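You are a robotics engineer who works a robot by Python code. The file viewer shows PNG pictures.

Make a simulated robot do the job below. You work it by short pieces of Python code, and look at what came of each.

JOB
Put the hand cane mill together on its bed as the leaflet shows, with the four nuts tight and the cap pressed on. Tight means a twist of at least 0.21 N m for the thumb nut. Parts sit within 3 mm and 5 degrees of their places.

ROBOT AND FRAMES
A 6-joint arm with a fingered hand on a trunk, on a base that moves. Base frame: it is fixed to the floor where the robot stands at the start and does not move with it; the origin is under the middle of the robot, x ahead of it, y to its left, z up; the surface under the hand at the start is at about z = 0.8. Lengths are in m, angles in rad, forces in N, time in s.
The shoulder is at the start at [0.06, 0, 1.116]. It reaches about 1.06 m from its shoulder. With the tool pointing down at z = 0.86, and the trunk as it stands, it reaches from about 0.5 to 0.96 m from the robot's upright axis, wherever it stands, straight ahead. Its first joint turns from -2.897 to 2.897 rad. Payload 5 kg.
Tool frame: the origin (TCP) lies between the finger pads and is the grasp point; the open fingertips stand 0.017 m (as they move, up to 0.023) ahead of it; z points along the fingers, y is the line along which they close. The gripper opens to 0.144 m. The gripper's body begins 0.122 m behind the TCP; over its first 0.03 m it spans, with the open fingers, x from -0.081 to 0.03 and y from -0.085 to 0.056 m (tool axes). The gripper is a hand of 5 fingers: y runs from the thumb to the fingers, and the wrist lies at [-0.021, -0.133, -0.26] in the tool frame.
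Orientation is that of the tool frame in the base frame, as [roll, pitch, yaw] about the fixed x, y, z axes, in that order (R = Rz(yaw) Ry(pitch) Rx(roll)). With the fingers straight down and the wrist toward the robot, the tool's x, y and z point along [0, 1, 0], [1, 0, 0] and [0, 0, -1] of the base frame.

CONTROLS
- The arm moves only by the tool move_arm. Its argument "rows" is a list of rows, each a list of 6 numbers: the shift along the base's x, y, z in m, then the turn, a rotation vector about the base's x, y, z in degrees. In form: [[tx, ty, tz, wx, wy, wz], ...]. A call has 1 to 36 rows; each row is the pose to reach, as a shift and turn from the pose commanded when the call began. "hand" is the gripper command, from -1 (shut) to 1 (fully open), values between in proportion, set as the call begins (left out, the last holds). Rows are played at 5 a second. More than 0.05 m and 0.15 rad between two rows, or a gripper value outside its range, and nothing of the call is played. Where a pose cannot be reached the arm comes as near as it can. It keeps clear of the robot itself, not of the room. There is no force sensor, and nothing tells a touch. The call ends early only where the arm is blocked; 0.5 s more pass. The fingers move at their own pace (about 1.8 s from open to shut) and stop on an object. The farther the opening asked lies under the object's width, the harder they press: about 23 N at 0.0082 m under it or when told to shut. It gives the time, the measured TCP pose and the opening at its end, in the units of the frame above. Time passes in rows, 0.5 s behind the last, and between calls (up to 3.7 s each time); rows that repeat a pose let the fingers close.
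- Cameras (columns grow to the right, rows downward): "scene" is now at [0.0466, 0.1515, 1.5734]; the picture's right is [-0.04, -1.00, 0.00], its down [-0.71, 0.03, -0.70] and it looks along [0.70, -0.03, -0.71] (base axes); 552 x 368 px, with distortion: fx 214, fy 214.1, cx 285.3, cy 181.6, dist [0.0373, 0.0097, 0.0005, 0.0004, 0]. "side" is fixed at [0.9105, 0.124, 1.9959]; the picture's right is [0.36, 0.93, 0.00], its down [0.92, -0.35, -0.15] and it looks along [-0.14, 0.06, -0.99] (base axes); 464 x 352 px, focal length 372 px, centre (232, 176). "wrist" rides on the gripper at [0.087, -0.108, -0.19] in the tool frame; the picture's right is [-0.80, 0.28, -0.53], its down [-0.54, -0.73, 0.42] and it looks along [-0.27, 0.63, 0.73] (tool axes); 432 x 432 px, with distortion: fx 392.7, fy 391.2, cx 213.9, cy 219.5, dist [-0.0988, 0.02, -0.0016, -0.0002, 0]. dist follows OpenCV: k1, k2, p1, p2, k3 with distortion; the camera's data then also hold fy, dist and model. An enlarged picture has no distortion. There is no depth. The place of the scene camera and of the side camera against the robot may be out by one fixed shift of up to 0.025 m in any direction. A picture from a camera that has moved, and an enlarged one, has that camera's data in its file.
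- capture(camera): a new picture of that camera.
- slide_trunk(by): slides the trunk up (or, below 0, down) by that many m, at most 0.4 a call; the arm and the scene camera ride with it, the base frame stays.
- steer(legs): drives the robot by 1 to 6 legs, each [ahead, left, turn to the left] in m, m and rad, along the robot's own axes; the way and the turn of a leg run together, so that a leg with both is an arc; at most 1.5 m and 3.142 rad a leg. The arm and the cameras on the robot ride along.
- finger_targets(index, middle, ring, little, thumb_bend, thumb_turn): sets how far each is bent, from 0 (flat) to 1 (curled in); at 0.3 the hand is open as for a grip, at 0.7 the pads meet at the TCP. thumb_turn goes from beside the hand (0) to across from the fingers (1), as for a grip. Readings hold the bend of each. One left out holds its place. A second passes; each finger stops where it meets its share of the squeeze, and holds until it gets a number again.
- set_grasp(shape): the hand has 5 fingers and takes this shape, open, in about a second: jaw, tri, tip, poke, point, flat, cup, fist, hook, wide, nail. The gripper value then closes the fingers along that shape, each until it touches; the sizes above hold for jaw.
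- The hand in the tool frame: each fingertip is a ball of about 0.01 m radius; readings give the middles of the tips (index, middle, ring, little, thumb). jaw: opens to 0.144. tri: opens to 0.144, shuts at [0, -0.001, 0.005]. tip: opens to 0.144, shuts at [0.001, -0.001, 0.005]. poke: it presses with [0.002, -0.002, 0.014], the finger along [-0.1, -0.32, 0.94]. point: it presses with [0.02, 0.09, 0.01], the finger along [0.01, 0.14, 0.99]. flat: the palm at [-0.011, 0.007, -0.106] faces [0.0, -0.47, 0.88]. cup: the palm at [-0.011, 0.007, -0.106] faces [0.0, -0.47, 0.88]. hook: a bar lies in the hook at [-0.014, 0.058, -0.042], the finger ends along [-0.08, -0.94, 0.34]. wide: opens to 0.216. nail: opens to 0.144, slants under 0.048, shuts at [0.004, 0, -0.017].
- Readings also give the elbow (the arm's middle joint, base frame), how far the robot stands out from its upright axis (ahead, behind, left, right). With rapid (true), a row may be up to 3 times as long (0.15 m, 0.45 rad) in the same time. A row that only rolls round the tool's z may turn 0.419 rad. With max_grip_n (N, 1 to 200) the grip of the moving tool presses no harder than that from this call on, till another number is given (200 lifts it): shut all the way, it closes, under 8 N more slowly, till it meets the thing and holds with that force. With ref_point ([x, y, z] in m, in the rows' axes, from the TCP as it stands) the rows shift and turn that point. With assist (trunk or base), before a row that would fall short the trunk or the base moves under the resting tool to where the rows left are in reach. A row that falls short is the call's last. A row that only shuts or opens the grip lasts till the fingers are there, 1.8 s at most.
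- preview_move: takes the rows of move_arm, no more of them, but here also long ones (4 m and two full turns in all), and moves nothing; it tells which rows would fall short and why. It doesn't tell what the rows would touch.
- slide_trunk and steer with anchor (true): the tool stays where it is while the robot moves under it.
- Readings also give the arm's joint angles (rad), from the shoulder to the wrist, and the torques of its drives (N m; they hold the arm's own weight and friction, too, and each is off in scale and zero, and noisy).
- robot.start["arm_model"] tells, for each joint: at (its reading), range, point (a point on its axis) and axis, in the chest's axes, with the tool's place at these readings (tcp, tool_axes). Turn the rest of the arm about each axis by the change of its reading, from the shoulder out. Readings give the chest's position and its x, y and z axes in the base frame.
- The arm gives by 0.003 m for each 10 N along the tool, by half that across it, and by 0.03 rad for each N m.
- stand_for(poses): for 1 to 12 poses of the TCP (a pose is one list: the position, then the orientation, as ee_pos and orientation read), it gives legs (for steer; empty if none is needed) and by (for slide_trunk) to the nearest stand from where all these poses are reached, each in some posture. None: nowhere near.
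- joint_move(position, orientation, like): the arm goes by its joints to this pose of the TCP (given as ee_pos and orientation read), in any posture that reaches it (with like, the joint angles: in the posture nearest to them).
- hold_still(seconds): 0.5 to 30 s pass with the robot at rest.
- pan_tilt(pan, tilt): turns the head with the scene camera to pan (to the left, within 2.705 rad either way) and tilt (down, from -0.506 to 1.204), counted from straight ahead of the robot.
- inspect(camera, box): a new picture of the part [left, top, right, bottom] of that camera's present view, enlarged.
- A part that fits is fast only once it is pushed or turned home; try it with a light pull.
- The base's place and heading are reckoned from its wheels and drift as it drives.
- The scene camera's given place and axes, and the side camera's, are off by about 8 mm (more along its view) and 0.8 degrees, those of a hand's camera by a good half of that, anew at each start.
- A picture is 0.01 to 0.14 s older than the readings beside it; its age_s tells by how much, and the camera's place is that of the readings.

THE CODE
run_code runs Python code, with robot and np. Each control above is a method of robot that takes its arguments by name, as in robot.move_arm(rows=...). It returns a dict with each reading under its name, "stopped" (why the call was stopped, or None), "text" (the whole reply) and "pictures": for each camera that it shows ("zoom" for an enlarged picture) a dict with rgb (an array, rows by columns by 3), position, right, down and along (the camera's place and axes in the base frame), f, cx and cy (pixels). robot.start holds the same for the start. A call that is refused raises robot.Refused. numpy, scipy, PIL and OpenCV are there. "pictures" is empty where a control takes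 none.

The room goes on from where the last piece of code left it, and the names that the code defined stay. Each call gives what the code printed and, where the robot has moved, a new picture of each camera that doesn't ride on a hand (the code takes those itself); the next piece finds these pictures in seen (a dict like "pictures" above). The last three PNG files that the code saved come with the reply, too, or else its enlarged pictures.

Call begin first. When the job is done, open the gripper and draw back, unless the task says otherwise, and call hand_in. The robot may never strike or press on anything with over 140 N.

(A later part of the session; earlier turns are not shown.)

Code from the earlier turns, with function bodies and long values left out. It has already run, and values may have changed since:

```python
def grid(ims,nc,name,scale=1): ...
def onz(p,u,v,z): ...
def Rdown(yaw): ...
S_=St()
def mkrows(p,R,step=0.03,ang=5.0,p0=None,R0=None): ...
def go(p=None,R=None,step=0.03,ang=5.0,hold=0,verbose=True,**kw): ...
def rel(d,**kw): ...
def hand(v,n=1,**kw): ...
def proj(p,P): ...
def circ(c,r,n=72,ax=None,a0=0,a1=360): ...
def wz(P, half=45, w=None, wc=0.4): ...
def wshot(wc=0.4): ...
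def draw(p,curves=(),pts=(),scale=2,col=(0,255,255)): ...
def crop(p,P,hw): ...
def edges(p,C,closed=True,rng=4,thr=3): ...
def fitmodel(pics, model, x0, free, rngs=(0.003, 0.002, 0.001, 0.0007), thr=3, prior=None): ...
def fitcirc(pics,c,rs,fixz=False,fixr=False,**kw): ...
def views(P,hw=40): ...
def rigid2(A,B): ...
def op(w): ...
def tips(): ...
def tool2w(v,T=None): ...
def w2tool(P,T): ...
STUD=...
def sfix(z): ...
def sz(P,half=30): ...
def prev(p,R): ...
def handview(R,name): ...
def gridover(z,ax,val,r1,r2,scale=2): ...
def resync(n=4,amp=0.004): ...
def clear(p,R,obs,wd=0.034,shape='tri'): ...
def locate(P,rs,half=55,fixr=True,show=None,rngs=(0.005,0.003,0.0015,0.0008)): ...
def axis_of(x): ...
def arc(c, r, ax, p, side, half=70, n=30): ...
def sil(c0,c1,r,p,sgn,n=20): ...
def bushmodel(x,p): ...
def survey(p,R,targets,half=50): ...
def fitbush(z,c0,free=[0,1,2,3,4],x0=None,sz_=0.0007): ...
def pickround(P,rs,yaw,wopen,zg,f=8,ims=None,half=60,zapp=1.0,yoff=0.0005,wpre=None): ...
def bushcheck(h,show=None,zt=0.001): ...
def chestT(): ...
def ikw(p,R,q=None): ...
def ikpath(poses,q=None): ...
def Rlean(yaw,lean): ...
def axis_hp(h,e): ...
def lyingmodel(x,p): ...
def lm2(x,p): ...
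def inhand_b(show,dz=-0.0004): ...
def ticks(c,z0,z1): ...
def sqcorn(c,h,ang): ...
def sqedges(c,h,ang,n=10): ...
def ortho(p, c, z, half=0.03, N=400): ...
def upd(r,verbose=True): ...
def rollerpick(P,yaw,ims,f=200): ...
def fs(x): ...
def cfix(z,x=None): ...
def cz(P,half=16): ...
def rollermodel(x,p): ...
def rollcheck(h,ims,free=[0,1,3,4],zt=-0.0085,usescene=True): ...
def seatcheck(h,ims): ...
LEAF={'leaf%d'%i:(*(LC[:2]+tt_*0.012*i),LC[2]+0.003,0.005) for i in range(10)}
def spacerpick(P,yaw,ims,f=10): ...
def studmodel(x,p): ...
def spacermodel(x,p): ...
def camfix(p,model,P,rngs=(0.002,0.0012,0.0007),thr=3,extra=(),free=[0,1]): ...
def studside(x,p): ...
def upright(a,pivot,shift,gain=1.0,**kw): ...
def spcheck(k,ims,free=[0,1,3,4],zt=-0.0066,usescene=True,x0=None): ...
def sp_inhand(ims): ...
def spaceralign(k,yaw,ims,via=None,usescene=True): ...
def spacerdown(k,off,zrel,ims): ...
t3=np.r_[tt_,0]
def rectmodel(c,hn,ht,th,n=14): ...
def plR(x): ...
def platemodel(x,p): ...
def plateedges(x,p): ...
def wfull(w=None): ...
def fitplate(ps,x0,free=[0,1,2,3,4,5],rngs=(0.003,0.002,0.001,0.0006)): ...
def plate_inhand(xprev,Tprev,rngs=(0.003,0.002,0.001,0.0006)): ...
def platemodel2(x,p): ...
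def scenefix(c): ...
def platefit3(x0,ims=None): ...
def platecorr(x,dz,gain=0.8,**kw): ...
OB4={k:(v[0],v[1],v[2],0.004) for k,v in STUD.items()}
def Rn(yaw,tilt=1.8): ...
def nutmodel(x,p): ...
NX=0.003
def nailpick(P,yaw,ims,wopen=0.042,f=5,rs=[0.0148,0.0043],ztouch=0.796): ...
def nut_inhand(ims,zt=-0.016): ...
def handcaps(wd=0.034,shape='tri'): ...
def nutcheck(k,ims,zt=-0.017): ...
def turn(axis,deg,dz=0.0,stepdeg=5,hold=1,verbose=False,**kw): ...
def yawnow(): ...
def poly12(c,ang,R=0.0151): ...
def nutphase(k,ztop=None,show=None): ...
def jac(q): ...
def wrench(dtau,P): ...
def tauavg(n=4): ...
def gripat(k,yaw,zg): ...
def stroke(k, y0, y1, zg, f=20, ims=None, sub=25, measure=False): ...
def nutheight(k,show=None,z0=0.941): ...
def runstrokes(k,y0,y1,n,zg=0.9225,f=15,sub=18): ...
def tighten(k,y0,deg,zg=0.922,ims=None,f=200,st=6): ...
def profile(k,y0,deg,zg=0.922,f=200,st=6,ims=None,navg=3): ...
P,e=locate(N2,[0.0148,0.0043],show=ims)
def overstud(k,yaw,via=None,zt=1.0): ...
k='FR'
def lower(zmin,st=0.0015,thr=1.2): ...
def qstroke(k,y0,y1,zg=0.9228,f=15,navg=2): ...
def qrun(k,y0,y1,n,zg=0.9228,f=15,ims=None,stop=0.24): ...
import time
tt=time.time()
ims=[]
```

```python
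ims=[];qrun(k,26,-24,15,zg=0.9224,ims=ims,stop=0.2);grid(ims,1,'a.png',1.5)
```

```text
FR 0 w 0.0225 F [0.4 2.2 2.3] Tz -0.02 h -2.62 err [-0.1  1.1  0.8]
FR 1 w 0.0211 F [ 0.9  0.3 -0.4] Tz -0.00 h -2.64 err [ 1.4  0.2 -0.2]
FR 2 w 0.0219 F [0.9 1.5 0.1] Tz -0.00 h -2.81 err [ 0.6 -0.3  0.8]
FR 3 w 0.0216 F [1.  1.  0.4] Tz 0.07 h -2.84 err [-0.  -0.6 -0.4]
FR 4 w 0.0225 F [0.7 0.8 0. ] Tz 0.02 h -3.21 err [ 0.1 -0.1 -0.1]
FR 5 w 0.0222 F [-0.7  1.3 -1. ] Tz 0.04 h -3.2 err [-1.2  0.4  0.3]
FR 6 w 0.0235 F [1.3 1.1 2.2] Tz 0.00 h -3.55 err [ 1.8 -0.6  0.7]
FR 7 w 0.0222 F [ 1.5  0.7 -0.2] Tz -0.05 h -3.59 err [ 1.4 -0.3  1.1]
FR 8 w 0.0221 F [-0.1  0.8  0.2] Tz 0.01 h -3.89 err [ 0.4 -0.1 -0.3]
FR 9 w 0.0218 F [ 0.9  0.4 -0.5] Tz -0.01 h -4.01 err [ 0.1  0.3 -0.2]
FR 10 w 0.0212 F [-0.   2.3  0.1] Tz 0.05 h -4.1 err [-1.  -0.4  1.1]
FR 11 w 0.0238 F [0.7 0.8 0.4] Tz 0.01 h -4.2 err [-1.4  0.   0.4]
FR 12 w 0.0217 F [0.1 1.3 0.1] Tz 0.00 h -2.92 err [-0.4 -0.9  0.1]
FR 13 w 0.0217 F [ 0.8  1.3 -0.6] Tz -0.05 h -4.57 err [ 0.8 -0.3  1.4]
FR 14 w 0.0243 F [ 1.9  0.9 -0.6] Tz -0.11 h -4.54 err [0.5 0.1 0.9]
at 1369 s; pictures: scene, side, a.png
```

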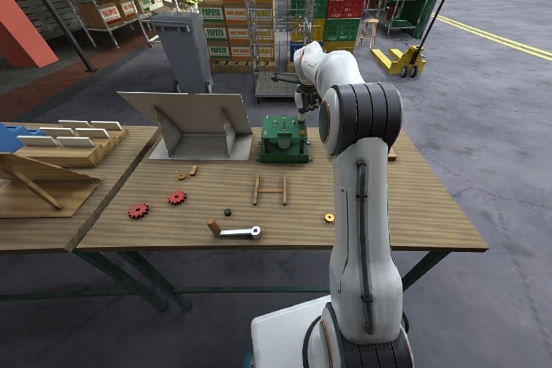

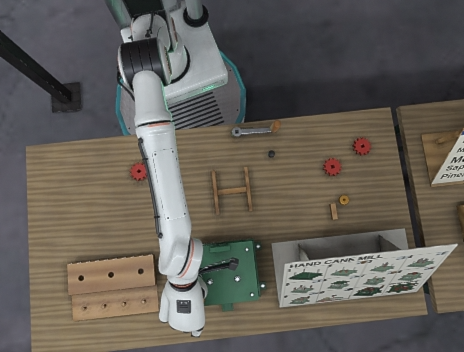

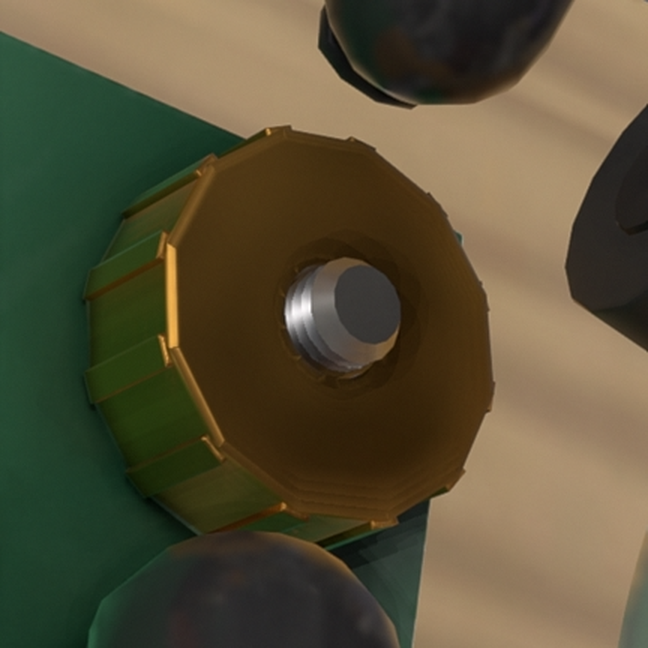

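```python
ims=[];D=profile('FR',22,-42,ims=ims,navg=2);D=profile('FR',22,-42,ims=ims,navg=2);grid(ims,4,'a.png',1)
```

```text
FR w 0.0217 tau7 [0.14 0.08 0.14 0.19 0.26 0.31 0.25] twist [-0.15 -0.1  -0.16 -0.19 -0.22 -0.3  -0.24] release [ 0.88  0.65 -0.51  0.    0.01 -0.29] 0.27
WARN off [-0.1 -6.1  0.3] [0.4 0.1 0.4] [0.248, 0.609, 0.0, 1.154, -0.117, 0.86, -0.393]
WARN off [-0.7 -5.2  1. ] [0.5 0.  0.4] [0.227, 0.599, 0.0, 1.171, -0.223, 0.848, -0.204]
WARN off [-1.1 -5.7  0.3] [ 0.2 -0.   0.5] [0.202, 0.592, 0.0, 1.182, -0.344, 0.853, -0.021]
FR w 0.0217 tau7 [0.04 0.16 0.29 0.49 0.76 0.89 0.9 ] twist [-0.14 -0.29 -0.38 -0.43 -0.51 -0.51 -0.46] release [ 7.3  11.32 -1.87 -0.07  0.   -0.5 ] 0.92
at 1425 s; pictures: scene, side, a.png
```

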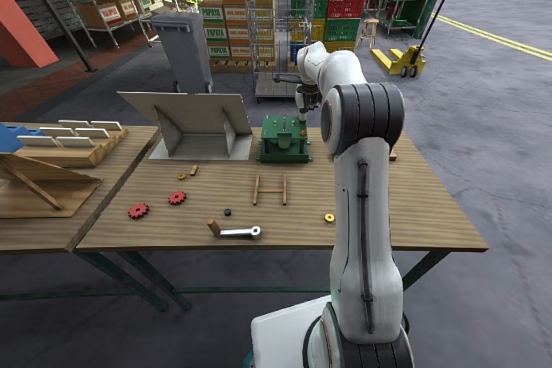

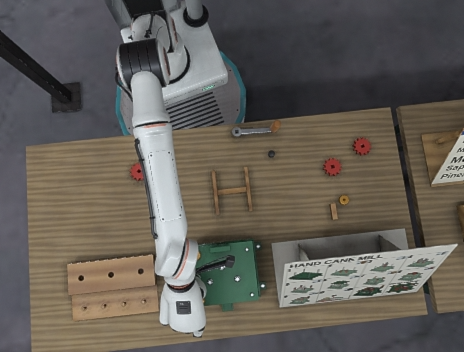

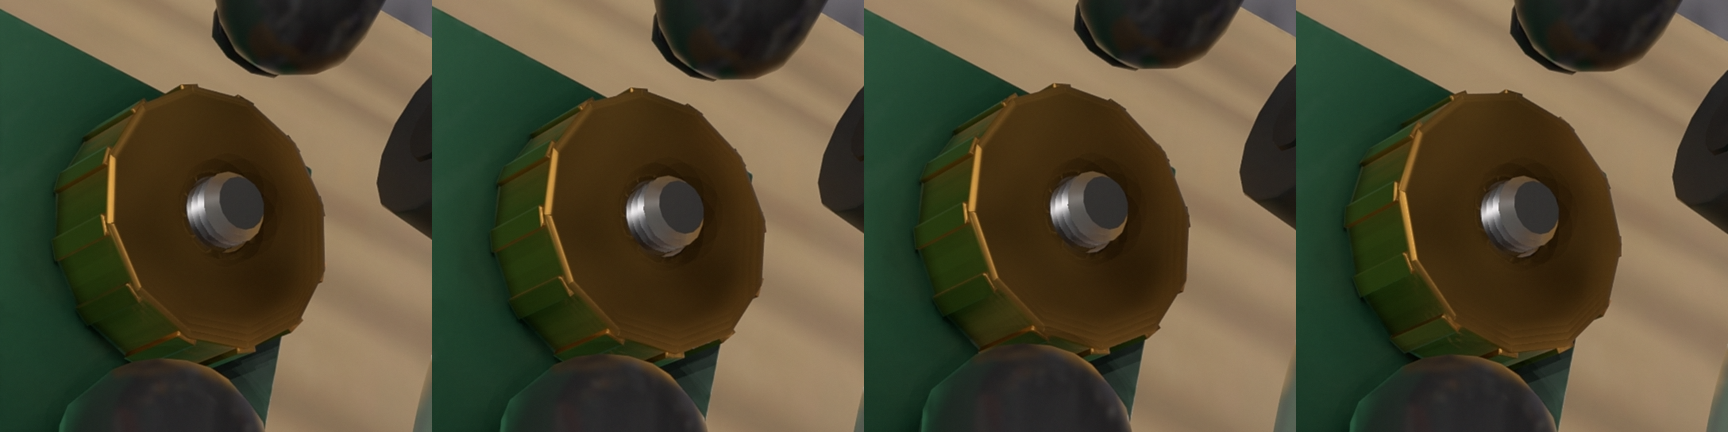

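```python
rel([0,0,0.03],step=0.008,verbose=False);go(np.r_[S_.p[:2],1.0],verbose=False)
go([0.85,-0.02,1.03],Rdown(0),verbose=False);resync(4)
N4=np.array([0.9318,0.4936,0.8114])
a=sz(N4,45);b=cz(N4,45);grid([a,b],2,'a.png',1.6)
print(OB4,LEAF)
```

```text
resync [ 0.325 -0.45  -0.2  ] [ 0.1144 -0.0629 -0.2749]
{'NL': (np.float64(0.9557), np.float64(0.15), np.float64(0.9423), 0.004), 'NR': (np.float64(0.9187), np.float64(0.0107), np.float64(0.9423), 0.004), 'FL': (np.float64(1.072), np.float64(0.119), np.float64(0.9423), 0.004), 'FR': (np.float64(1.0349), np.float64(-0.0203), np.float64(0.9423), 0.004), 'sN': (np.float64(0.9739252699318435), np.float64(0.0706247844782383), 0.982, 0.008), 'sL': (np.float64(1.019915305861639), np.float64(0.09724837249525731), 0.943, 0.008), 'sR': (np.float64(1.0005718611741516), np.float64(0.024634370682873153), 0.943, 0.008), 'tab0': (np.float64(0.9217920292994678), np.float64(0.06281230032765728), 0.9425, 0.008), 'tab1': (np.float64(0.9233449435700829), np.float64(0.06860785528539168), 0.9425, 0.008), 'tab2': (np.float64(0.924897857840698), np.float64(0.07440341024312609), 0.9425, 0.008), 'tab3': (np.float64(0.9264507721113131), np.float64(0.0801989652008605), 0.9425, 0.008), 'tab4': (np.float64(0.9280036863819283), np.float64(0.0859945201585949), 0.9425, 0.008), 'tab5': (np.float64(0.9295566006525434), np.float64(0.09179007511632932), 0.9425, 0.008), 'tab6': (np.float64(0.9311095149231585), np.float64(0.09758563007406373), 0.9425, 0.008), 'tab7': (np.float64(0.9326624291937736), np.float64(0.10338118503179813), 0.9425, 0.008), 'leaf0': (np.float64(1.012), np.float64(0.223), np.float64(1.0659999999999998), 0.005), 'leaf1': (np.float64(1.0151058285412302), np.float64(0.23459110991546883), np.float64(1.0659999999999998), 0.005), 'leaf2':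 (np.float64(1.0182116570824604), np.float64(0.24618221983093763), np.float64(1.0659999999999998), 0.005), 'leaf3': (np.float64(1.0213174856236908), np.float64(0.25777332974640643), np.float64(1.0659999999999998), 0.005), 'leaf4': (np.float64(1.024423314164921), np.float64(0.2693644396618753), np.float64(1.0659999999999998), 0.005), 'leaf5': (np.float64(1.0275291427061513), np.float64(0.2809555495773441), np.float64(1.0659999999999998), 0.005), 'leaf6': (np.float64(1.0306349712473815), np.float64(0.2925466594928129), np.float64(1.0659999999999998), 0.005), 'leaf7': (np.float64(1.0337407997886117), np.float64(0.30413776940828174), np.float64(1.0659999999999998), 0.005), 'leaf8': (np.float64(1.036846628329842), np.float64(0.31572887932375054), np.float64(1.0659999999999998), 0.005), 'leaf9': (np.float64(1.0399524568710723), np.float64(0.32731998923921934), np.float64(1.0659999999999998), 0.005), 'leafb1': (np.float64(1.0235911099154689), np.float64(0.21989417145876974), np.float64(1.0379999999999998), 0.005), 'leafb2': (np.float64(1.0351822198309377), np.float64(0.2167883429175395), np.float64(1.0099999999999998), 0.005), 'leafb3': (np.float64(1.0467733297464066), np.float64(0.21368251437630925), np.float64(0.9819999999999999), 0.005), 'leafb4': (np.float64(1.0583644396618752), np.float64(0.21057668583507902), np.float64(0.9539999999999998), 0.005), 'leafb5': (np.float64(1.069955549577344), np.float64(0.20747085729384876), np.float64(0.9259999999999998), 0.005), 'leafb6': (np.float64(1.081546659492813), np.float64(0.2043650287526185), np.float64(0.8979999999999998), 0.005), 'leafb7': (np.float64(1.0931377694082818), np.float64(0.20125920021138827), np.float64(0.8699999999999999), 0.005), 'leafb8': (np.float64(1.1047288793237506), np.float64(0.198153371670158), np.float64(0.8419999999999999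), 0.005)} {'leaf0': (np.float64(1.012), np.float64(0.223), np.float64(1.0659999999999998), 0.005), 'leaf1': (np.float64(1.0151058285412302), np.float64(0.23459110991546883), np.float64(1.0659999999999998), 0.005), 'leaf2': (np.float64(1.0182116570824604), np.float64(0.24618221983093763), np.float64(1.0659999999999998), 0.005), 'leaf3': (np.float64(1.0213174856236908), np.float64(0.25777332974640643), np.float64(1.0659999999999998), 0.005), 'leaf4': (np.float64(1.024423314164921), np.float64(0.2693644396618753), np.float64(1.0659999999999998), 0.005), 'leaf5': (np.float64(1.0275291427061513), np.float64(0.2809555495773441), np.float64(1.0659999999999998), 0.005), 'leaf6': (np.float64(1.0306349712473815), np.float64(0.2925466594928129), np.float64(1.0659999999999998), 0.005), 'leaf7': (np.float64(1.0337407997886117), np.float64(0.30413776940828174), np.float64(1.0659999999999998), 0.005), 'leaf8': (np.float64(1.036846628329842), np.float64(0.31572887932375054), np.float64(1.0659999999999998), 0.005), 'leaf9': (np.float64(1.0399524568710723), np.float64(0.32731998923921934), np.float64(1.0659999999999998), 0.005), 'leafb1': (np.float64(1.0235911099154689), np.float64(0.21989417145876974), np.float64(1.0379999999999998), 0.005), 'leafb2': (np.float64(1.0351822198309377), np.float64(0.2167883429175395), np.float64(1.0099999999999998), 0.005), 'leafb3': (np.float64(1.0467733297464066), np.float64(0.21368251437630925), np.float64(0.9819999999999999), 0.005), 'leafb4': (np.float64(1.0583644396618752), np.float64(0.21057668583507902), np.float64(0.9539999999999998), 0.005), 'leafb5': (np.float64(1.069955549577344), np.float64(0.20747085729384876), np.float64(0.9259999999999998), 0.005), 'leafb6': (np.float64(1.081546659492813), np.float64(0.2043650287526185), np.float64(0.8979999999999998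), 0.005), 'leafb7': (np.float64(1.0931377694082818), np.float64(0.20125920021138827), np.float64(0.8699999999999999), 0.005), 'leafb8': (np.float64(1.1047288793237506), np.float64(0.198153371670158), np.float64(0.8419999999999999), 0.005)}
at 1432 s; pictures: scene, side, a.png
```

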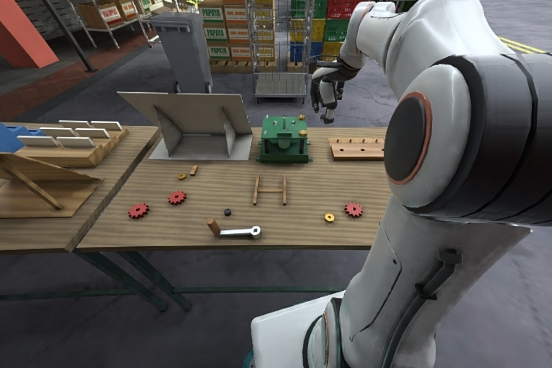

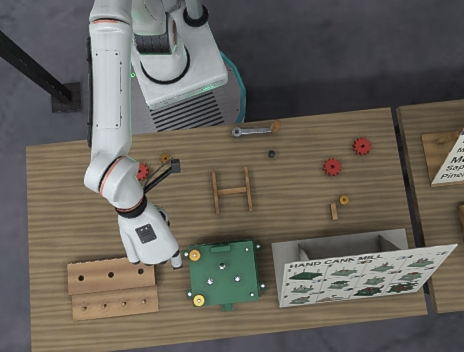

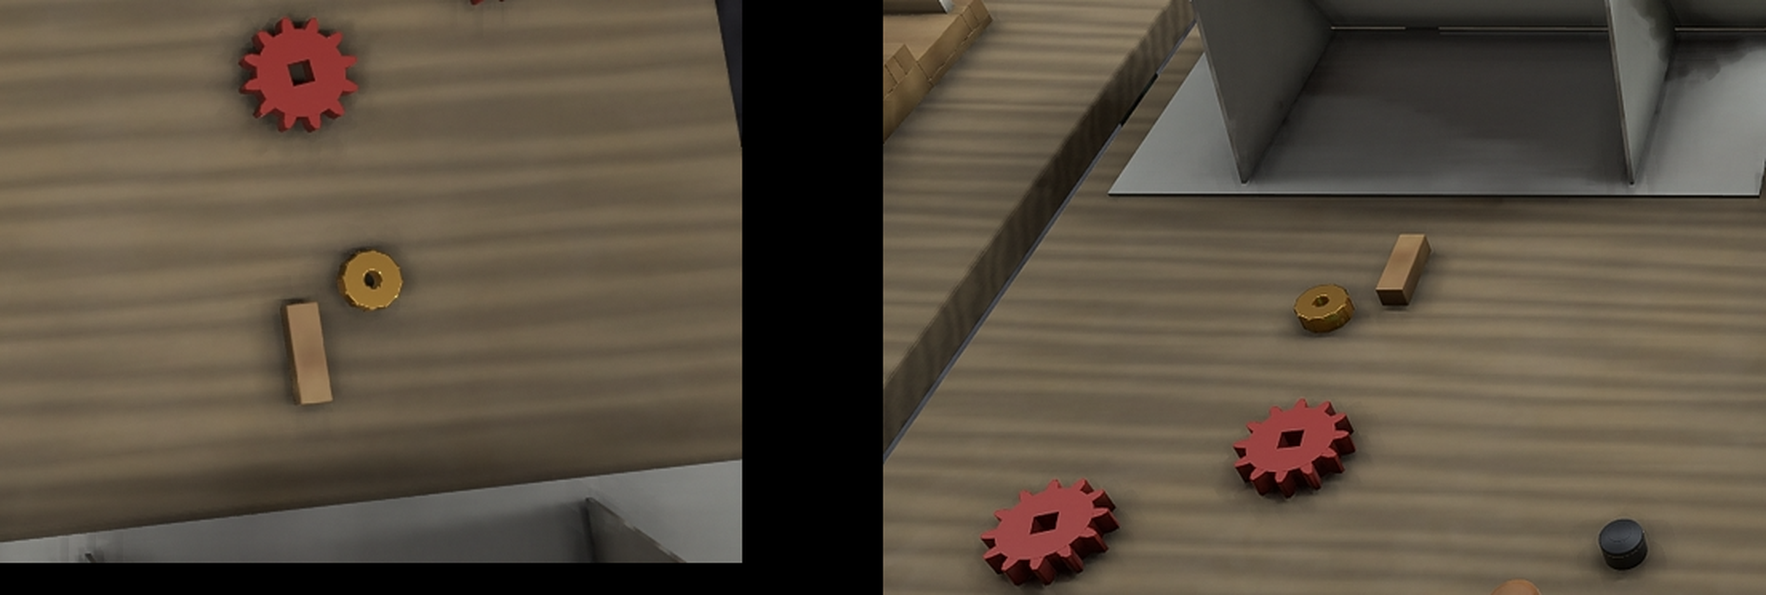

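```python
s=1.6
B=[onz(a,np.array(u)/s,0.812) for u in [(284,305),(317,302),(331,400),(299,404)]];print(np.round(B,4))
B=np.array(B);OBX={}
for i,t in enumerate(np.linspace(0,1,6)):
    c=(B[0]+B[1])/2*(1-t)+(B[2]+B[3])/2*t;OBX['blk%d'%i]=(c[0],c[1],0.813,0.009)
for i in range(40):
    c=np.array([1.012,0.223,0])+t3*0.012*i;OBX['lf%d'%i]=(c[0],c[1],1.066,0.005)
for yaw in (0,10,20,30,40,50):
    R=Rdown(yaw);print(yaw,[ (round(c[0],4),c[1]) for c in [clear(np.r_[N4[:2],z]-R@[NX,0,0],R,OBX,0.042,'nail') for z in (0.794,0.9,0.95)]])
ikpath([([0.80,0.2,1.0],Rdown(15)),([0.85,0.45,0.95],Rdown(25)),(np.r_[N4[:2],0.9],Rdown(25)),(np.r_[N4[:2],0.795],Rdown(25))]);
```

```text
Traceback (most recent call last):
  File "code112", line 2, in <module>
    B=[onz(a,np.array(u)/s,0.812) for u in [(284,305),(317,302),(331,400),(299,404)]];print(np.round(B,4))
       ~~~^^^^^^^^^^^^^^^^^^^^^^^
TypeError: onz() missing 1 required positional argument: 'z'
at 1432 s; pictures: none, as the robot has not moved
```

```python
B=[onz(a,u[0]/s,u[1]/s,0.812) for u in [(284,305),(317,302),(331,400),(299,404)]];print(np.round(B,4))
B=np.array(B);OBX={}
for i,t in enumerate(np.linspace(0,1,6)):
    c=(B[0]+B[1])/2*(1-t)+(B[2]+B[3])/2*t;OBX['blk%d'%i]=(c[0],c[1],0.813,0.009)
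for i in range(40):
    c=np.array([1.012,0.223,0])+t3*0.012*i;OBX['lf%d'%i]=(c[0],c[1],1.066,0.005)
for yaw in (0,10,20,30,40,50):
    R=Rdown(yaw);print(yaw,[ (round(float(c[0]),4),c[1]) for c in [clear(np.r_[N4[:2],z]-R@[NX,0,0],R,OBX,0.042,'nail') for z in (0.794,0.9,0.95)]])
ikpath([([0.80,0.2,1.0],Rdown(15)),([0.85,0.45,0.95],Rdown(25)),(np.r_[N4[:2],0.9],Rdown(25)),(np.r_[N4[:2],0.795],Rdown(25))]);
```

```text
[[0.9262 0.447  0.812 ]
 [0.9308 0.463  0.812 ]
 [0.978  0.4499 0.812 ]
 [0.9741 0.4343 0.812 ]]
0 [(0.011, 'blk3'), (0.0597, 'lf22'), (0.0597, 'lf22')]
10 [(0.0111, 'blk4'), (0.0641, 'lf16'), (0.0641, 'lf16')]
20 [(0.0133, 'blk4'), (0.0568, 'lf17'), (0.0569, 'lf17')]
30 [(0.0122, 'blk0'), (0.0517, 'lf18'), (0.0517, 'lf18')]
40 [(0.0068, 'blk0'), (0.0488, 'lf19'), (0.0488, 'lf19')]
50 [(0.0013, 'blk0'), (0.0482, 'lf20'), (0.0482, 'lf20')]
[0.8 0.2 1. ] q [-0.05 -0.12  0.    1.91 -0.03  0.85 -0.53] err 0.0000 min|q6| 0.85
[0.85 0.45 0.95] q [-0.49  0.25  0.    1.61 -0.25  0.74 -0.1 ] err 0.0000 min|q6| 0.74
[0.9318 0.4936 0.9   ] q [-0.49  0.54  0.    1.31 -0.25  0.75 -0.1 ] err 0.0000 min|q6| 0.73
[0.9318 0.4936 0.795 ] q [-0.49  0.64  0.    1.43 -0.21  0.5  -0.  ] err 0.0000 min|q6| 0.50
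at 1432 s; pictures: none, as the robot has not moved
```

```python
go([0.80,0.2,1.02],Rdown(10),verbose=False);go([0.86,0.45,0.97],Rdown(20),verbose=False)
go(np.r_[N4[:2],0.92]-Rdown(20)@[NX,0,0],hold=1)
ims=[];P,e=locate(N4,[0.0148,0.0043],show=ims);assert e<0.2
N4=nailpick(P,20,ims);x,z=nut_inhand(ims);grid(ims,4,'a.png',1)
```

```text
t=1438.3 pos [0.9337 0.4894 0.9208] err mm [ 0.9 -1.4  0.8] deg [0.   0.16 0.12] w 0.0405 stop None
locate [0.9277 0.4939 0.8114 0.0148 0.0043] d mm [-4.1  0.3  0. ] res 0.216 101
Traceback (most recent call last):
  File "code114", line 3, in <module>
    ims=[];P,e=locate(N4,[0.0148,0.0043],show=ims);assert e<0.2
                                                          ^^^^^
AssertionError
at 1438 s; pictures: scene, side, 2339_zoom.png
```

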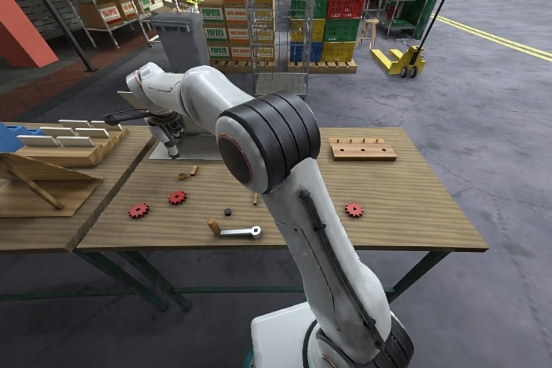

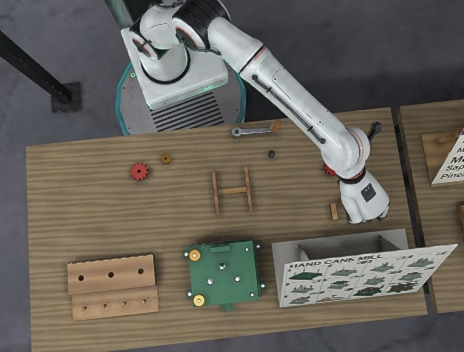

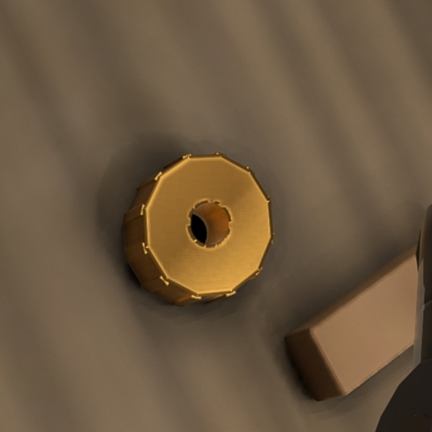

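```python
ims=ims[:1];P1,e=locate(N4,[0.0148,0.0043],show=ims,rngs=(0.003,0.0015,0.0008));P2,e=locate(P1,[0.0148,0.0043],show=ims,half=40,rngs=(0.002,0.001,0.0007));grid(ims,3,'a.png',1.4)
```

```text
locate [0.9286 0.4947 0.8114 0.0148 0.0043] d mm [-3.2  1.1  0. ] res 0.273 94
locate [0.9276 0.494  0.8114 0.0148 0.0043] d mm [-1.  -0.8  0. ] res 0.190 93
at 1438 s; pictures: a.png
```

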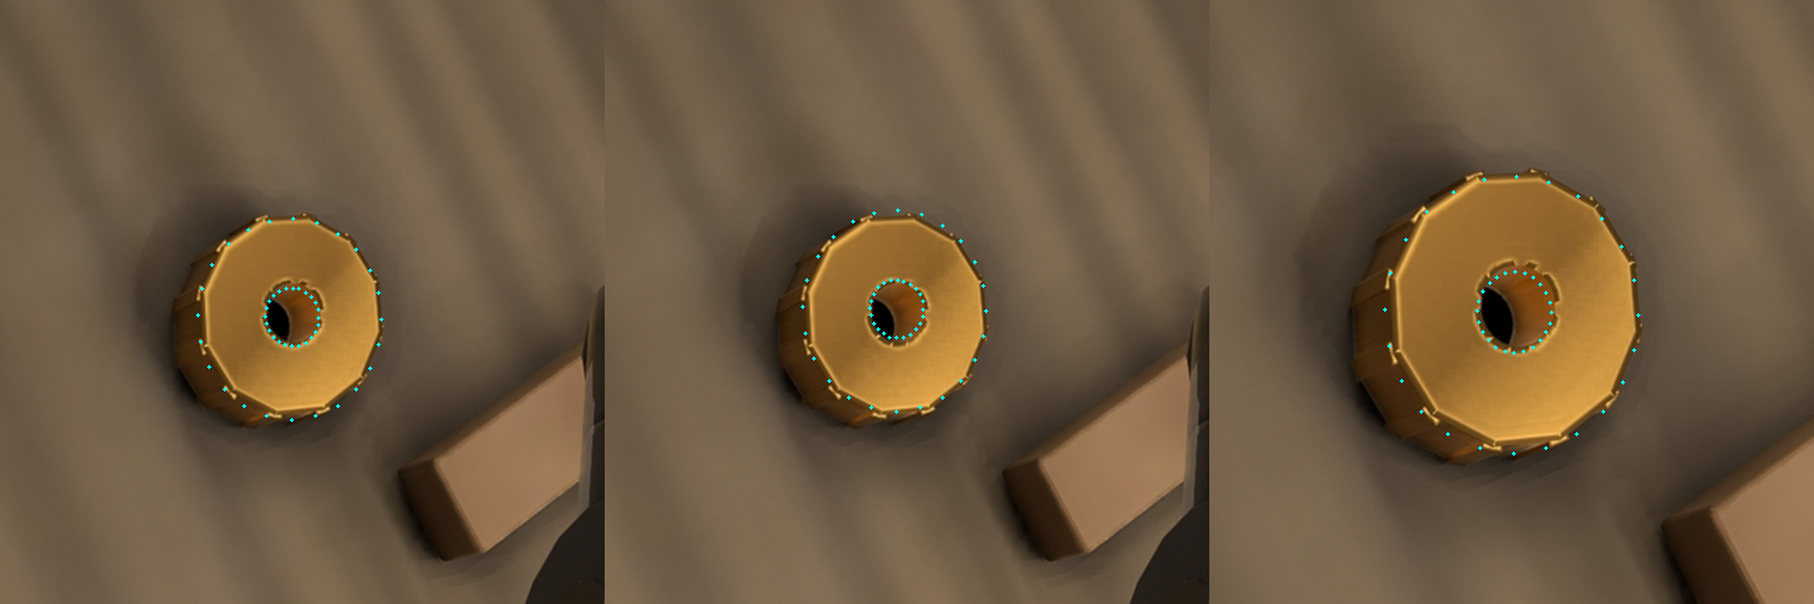

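```python
ims=[];N4=nailpick((P1+P2)/2,20,ims);x,z=nut_inhand(ims);grid(ims,3,'a.png',1.2)
```

```text
locate [0.9278 0.4937 0.8114 0.0148 0.0043] d mm [-0.3 -0.6  0. ] res 0.237 118
t=1441.5 pos [0.9294 0.4903 0.8026] err mm [ 0.1 -0.8 -0.4] deg [0.   0.16 0.12] w 0.0414 stop None
[-0.78, -36.75, -0.15, -16.94, -0.26, -2.01, -0.07]
locate [0.9285 0.4938 0.8114 0.0148 0.0043] d mm [0.7 0.1 0. ] res 0.116 128
0.798 0.7986 -37.5 -17.1
0.7968 0.7979 -37.31 -17.16
0.7956 0.7942 -37.12 -17.26
0.7944 0.794 -36.82 -17.29
0.7932 0.7947 -35.86 -16.07
0.792 0.7942 -33.91 -14.81
t=1446.6 pos [0.9295 0.4904 0.7937] err mm [ 0.2 -0.7  1.7] deg [ 0.19 -0.03 -0.11] w 0.0242 stop None
[[ 0.0045  0.0206 -0.0163]
 [ 0.0029 -0.0239 -0.0181]]
t=1448.0 pos [0.9289 0.4907 0.8078] err mm [-0.4 -0.4 -0.2] deg [ 0.04  0.23 -0.05] w 0.0234 stop None
[[ 0.0045  0.0206 -0.0163]
 [ 0.0032 -0.0248 -0.0179]]
nut tilt [ 1.9 -0.7] 0.171 top in tool [  2.2   0.  -16. ]
at 1448 s; pictures: scene, side, a.png
```

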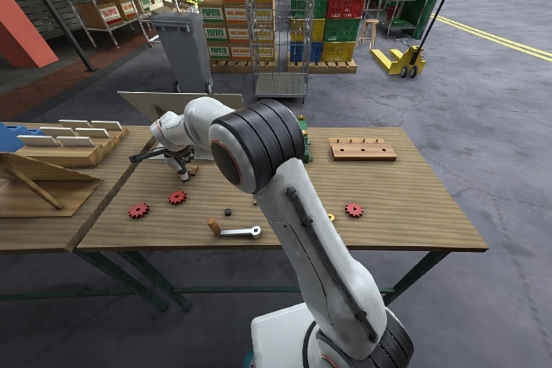

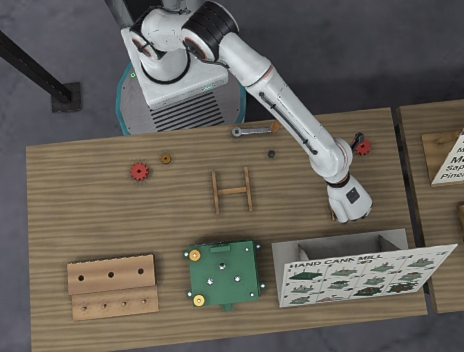

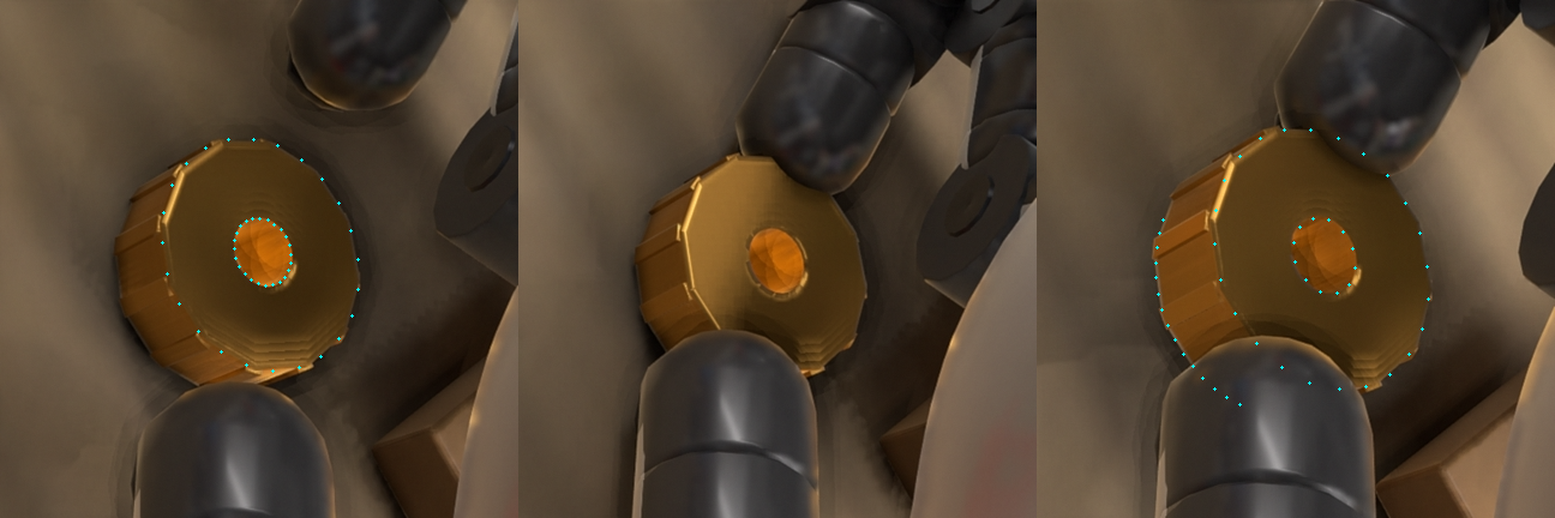

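```python
OB5=dict(OB4);OB5.update({k_:v for k_,v in OBX.items() if k_.startswith('lf')})
for kk in ('NR','FR'): OB5[kk]=(STUD[kk][0],STUD[kk][1],0.9423,0.0155)
def pathclear(poses,obs,wd=0.04,shape='nail',p0=None,R0=None):
    p0=S_.p if p0 is None else p0;R0=S_.R if R0 is None else R0
    for p,R in poses:
        best=min((clear(pp,RR,obs,wd,shape) for pp,RR in mkrows(np.array(p,float),R,0.01,3,p0,R0)),key=lambda c:c[0])
        print(np.round(p,3),'clear %.1f mm'%(best[0]*1e3),best[1],np.round(best[2],3));p0,R0=np.array(p,float),R
k='FL'
R=Rdown(-15)
path=[(np.r_[S_.p[:2],0.90],S_.R),([0.85,0.42,1.0],Rdown(15)),([0.85,0.15,1.0],R),(np.r_[STUD[k][:2],0.995]-R@[NX,0,0],R),gripat(k,-15,0.922),gripat(k,-8,0.922),gripat(k,-45,0.922)]
ikpath(path);pathclear(path,OB5)
for y in range(0,-61,-6): print(y,[ (round(float(c[0])*1e3,1),c[1],np.round(c[2],3)) for c in [clear(*gripat(k,y,0.922),OB5,0.04,'nail')]],np.round(ikw(*gripat(k,y,0.922))[0],2))
```

```text
[0.9293 0.4911 0.9   ] q [-0.51  0.53  0.    1.34 -0.35  0.74  0.06] err 0.0000 min|q6| 0.58
[0.85 0.42 1.  ] q [-0.48  0.18  0.    1.58 -0.43  0.89  0.09] err 0.0000 min|q6| 0.76
[0.85 0.15 1.  ] q [-0.08 -0.01  0.    1.8  -0.53  0.88  0.27] err 0.0000 min|q6| 0.88
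[1.0712 0.1161 0.995 ] q [-0.    0.68  0.    0.86 -0.5   1.14  0.01] err 0.0000 min|q6| 0.89
[1.0717 0.116  0.922 ] q [-0.    0.68  0.    1.05 -0.47  0.93  0.13] err 0.0000 min|q6| 0.93
[1.0721 0.116  0.922 ] q [ 0.02  0.68  0.    1.05 -0.34  0.9  -0.07] err 0.0000 min|q6| 0.90
[1.0702 0.1165 0.922 ] q [-0.1   0.79  0.    0.87 -0.91  1.31  0.68] err 0.0000 min|q6| 0.93
[0.929 0.491 0.9  ] clear 60.4 mm lf17 [-0.065  0.035 -0.118]
[0.85 0.42 1.  ] clear 64.6 mm lf17 [-0.065  0.035 -0.118]
[0.85 0.15 1.  ] clear 70.5 mm leaf0 [ 0.009  0.072 -0.052]
[1.071 0.116 0.995] clear 46.0 mm sN [-0.042  0.032 -0.043]
[1.072 0.116 0.922] clear 14.5 mm sL [ 0.003 -0.045 -0.021]
[1.072 0.116 0.922] clear 8.9 mm sL [ 0.003 -0.048 -0.023]
[1.07  0.117 0.922] clear 11.3 mm sL [ 0.003 -0.048 -0.023]
0 [(2.0, 'sL', array([ 0.003, -0.052, -0.024]))] [ 0.05  0.69  0.    1.03 -0.2   0.9  -0.3 ]
-6 [(7.2, 'sL', array([ 0.003, -0.048, -0.023]))] [ 0.03  0.68  0.    1.05 -0.3   0.9  -0.13]
-12 [(12.2, 'sL', array([ 0.003, -0.045, -0.021]))] [ 0.01  0.68  0.    1.05 -0.41  0.91  0.05]
-18 [(14.5, 'FL', array([ 0.003, -0.031, -0.017]))] [-0.01  0.68  0.    1.04 -0.52  0.95  0.2 ]
-24 [(14.5, 'FL', array([ 0.003, -0.031, -0.017]))] [-0.04  0.69  0.    1.03 -0.62  1.    0.34]
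-30 [(14.5, 'FL', array([ 0.003, -0.031, -0.017]))] [-0.06  0.71  0.    1.   -0.72  1.07  0.46]
-36 [(14.5, 'FL', array([ 0.003, -0.031, -0.017]))] [-0.07  0.74  0.    0.95 -0.8   1.16  0.56]
-42 [(14.5, 'FL', array([ 0.003, -0.031, -0.017]))] [-0.09  0.77  0.    0.9  -0.88  1.25  0.64]
-48 [(14.5, 'FL', array([ 0.003, -0.031, -0.017]))] [-0.11  0.81  0.    0.83 -0.95  1.36  0.7 ]
-54 [(14.5, 'FL', array([ 0.003, -0.031, -0.017]))] [-0.12  0.86  0.    0.74 -1.02  1.48  0.74]
-60 [(14.5, 'FL', array([ 0.003, -0.031, -0.017]))] [-0.13  0.93  0.    0.62 -1.09  1.62  0.76]
at 1448 s; pictures: none, as the robot has not moved
```

```python
go(np.r_[S_.p[:2],0.84],step=0.008,verbose=False)
for p,R_ in path[:4]: go(p,R_,step=0.025,verbose=False)
go(np.r_[STUD[k][:2],0.975]-R@[NX,0,0],step=0.015,verbose=False)
go(np.r_[STUD[k][:2],0.957]-R@[NX,0,0],step=0.006,hold=2)
ims=[];off,x=nutcheck(k,ims,zt=-0.016);grid(ims,2,'a.png',0.9)
```

```text
t=1459.9 pos [1.0719 0.1158 0.9564] err mm [ 0.7 -0.3 -0.6] deg [-0.04  0.28  0.06] w 0.0229 stop None
top in tool [  2.4   0.2 -16. ] tilt [ 0.3 -3.3] foot-stud [ 0.2  0.  18.5] 0.163
at 1460 s; pictures: scene, side, a.png
```

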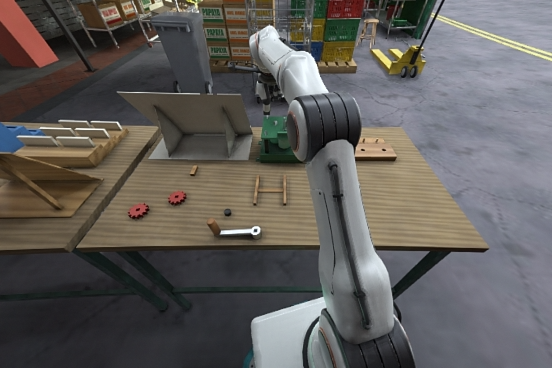

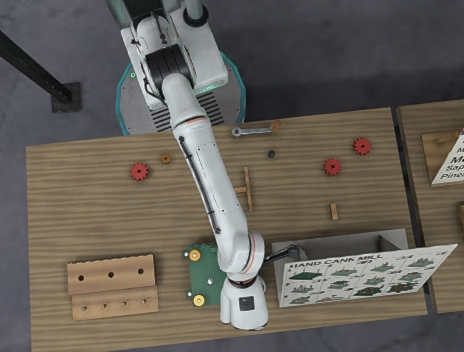

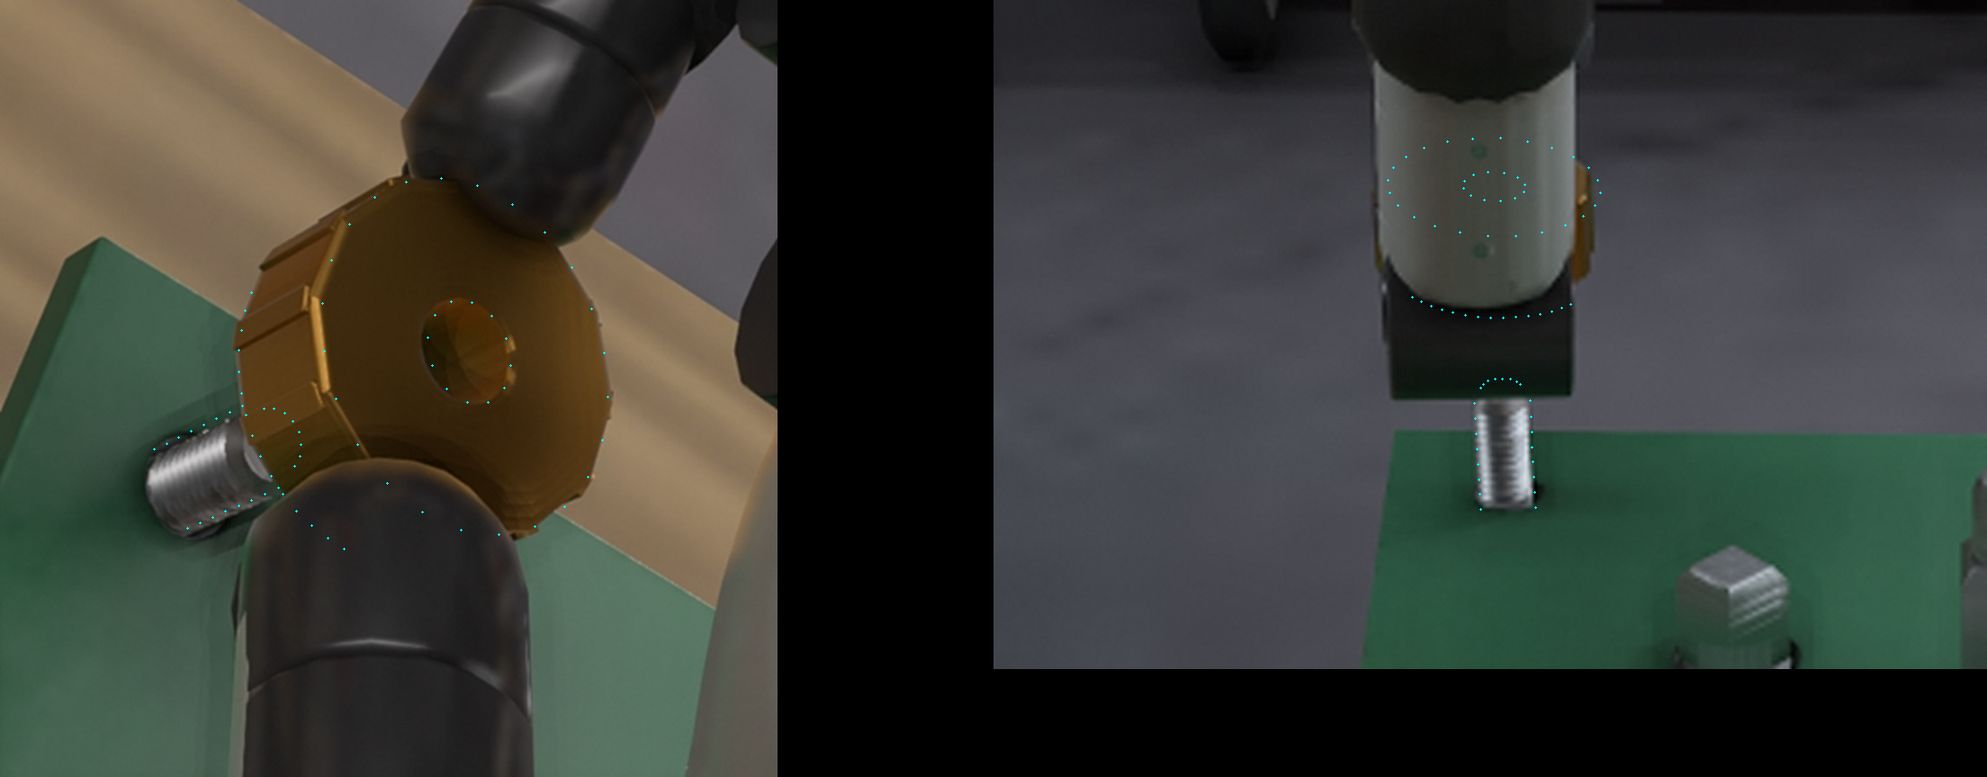

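```python
upright(axis_of(x),STUD[k]+off,[-off[0],-off[1],-off[2]+0.003],gain=0.7,step=.005,ang=2,hold=2)
ims=[];off,x=nutcheck(k,ims,zt=-0.016)
cam=tool2w([0.087,-0.108,-0.19]);print(cam,clear(S_.p-[0,0,0.02],S_.R,LEAF,0.03,'nail'))
a=cz(np.array([1.0,0.22,1.09]),40);b=sz(np.array([1.0,0.22,1.09]),45)
grid([ims[0][::2,::2],draw(a,pts=[cam,np.array([1.014,0.221,1.063])],scale=1),draw(b,pts=[cam,np.array([1.014,0.221,1.063])],scale=1)],3,'a.png',1.15)
```

```text
t=1461.2 pos [1.0722 0.1156 0.9419] err mm [ 1.1 -0.3  0.3] deg [ 0.09  0.2  -0.22] w 0.0229 stop None
top in tool [  2.6   0.3 -16. ] tilt [ 0.8 -0.6] foot-stud [0.2 0.1 3.2] 0.177
[0.9887 0.2354 1.1267] (np.float64(0.02249767660504502), 'leaf1', array([ 0.087, -0.108, -0.195]))
at 1461 s; pictures: scene, side, a.png
```

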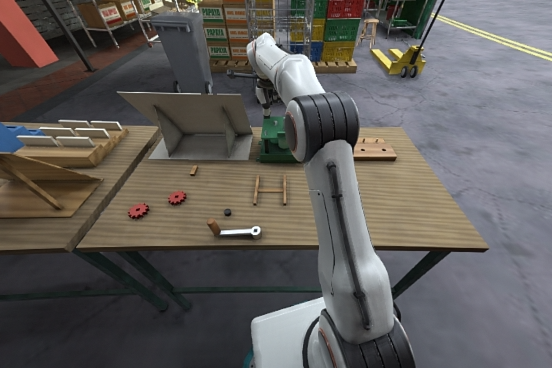

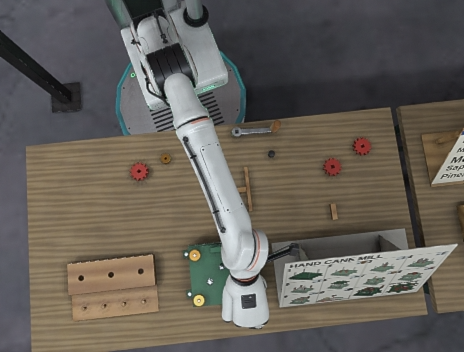

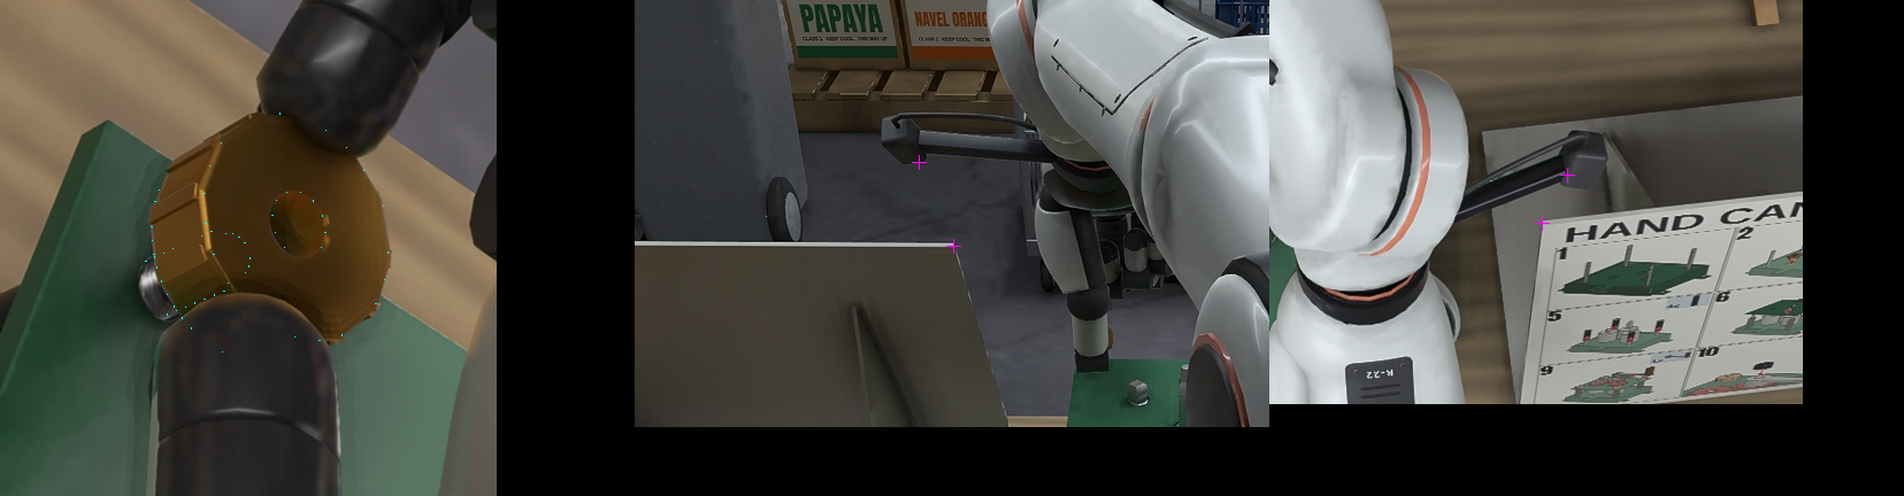

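```python
def lower(zmin,st=0.0015,thr=1.2):
    t0=tauavg(2);log=[]
    while S_.p[2]-st>=zmin-1e-6:
        rel([0,0,-st],hold=1,verbose=False);tq=np.array(S_.r['joint torques'])-t0
        log.append((round(float(S_.p[2]),4),S_.r['ee_pos'][2],round(float(tq[1]),1),round(float(tq[3]),1)))
        if tq[3]>thr or tq[1]>1.6*thr: break
    print(log)
lower(0.922)
ims=[];off,x=nutcheck(k,ims,zt=-0.016);ims=ims[:1]
assert off[2]<-0.010
rel([0,0,0.0005],verbose=False)
turn(STUD[k],-36,dz=-0.0003,stepdeg=4)
a=cz(np.array([1.0,0.22,1.09]),40);ims.append(a)
hand(op(0.04),n=2,verbose=False)
ims.append(wz(STUD[k]-[0,0,0.006],42));print(nutheight(k));grid([ims[0][::2,::2]]+ims[1:],3,'a.png',1.1)
```

```text
[(0.9401, 0.9391, 0.1, -0.3), (0.9386, 0.9396, 0.0, -0.1), (0.9371, 0.9378, 0.3, 0.3), (0.9356, 0.9357, 0.3, 0.1), (0.9341, 0.9333, -0.4, -0.2), (0.9326, 0.934, 0.9, -0.4), (0.9311, 0.9316, -0.2, 0.2), (0.9296, 0.9307, 0.7, 0.4), (0.9281, 0.9286, 0.1, 0.3), (0.9266, 0.9268, 0.1, -0.2), (0.9251, 0.9264, 1.6, 1.0), (0.9236, 0.9248, 3.0, 1.9)]
top in tool [  1.9   0.8 -16. ] tilt [ 2.  -1.5] foot-stud [  0.   -0.6 -14.1] 0.209
0.13
at 1473 s; pictures: scene, side, a.png
```

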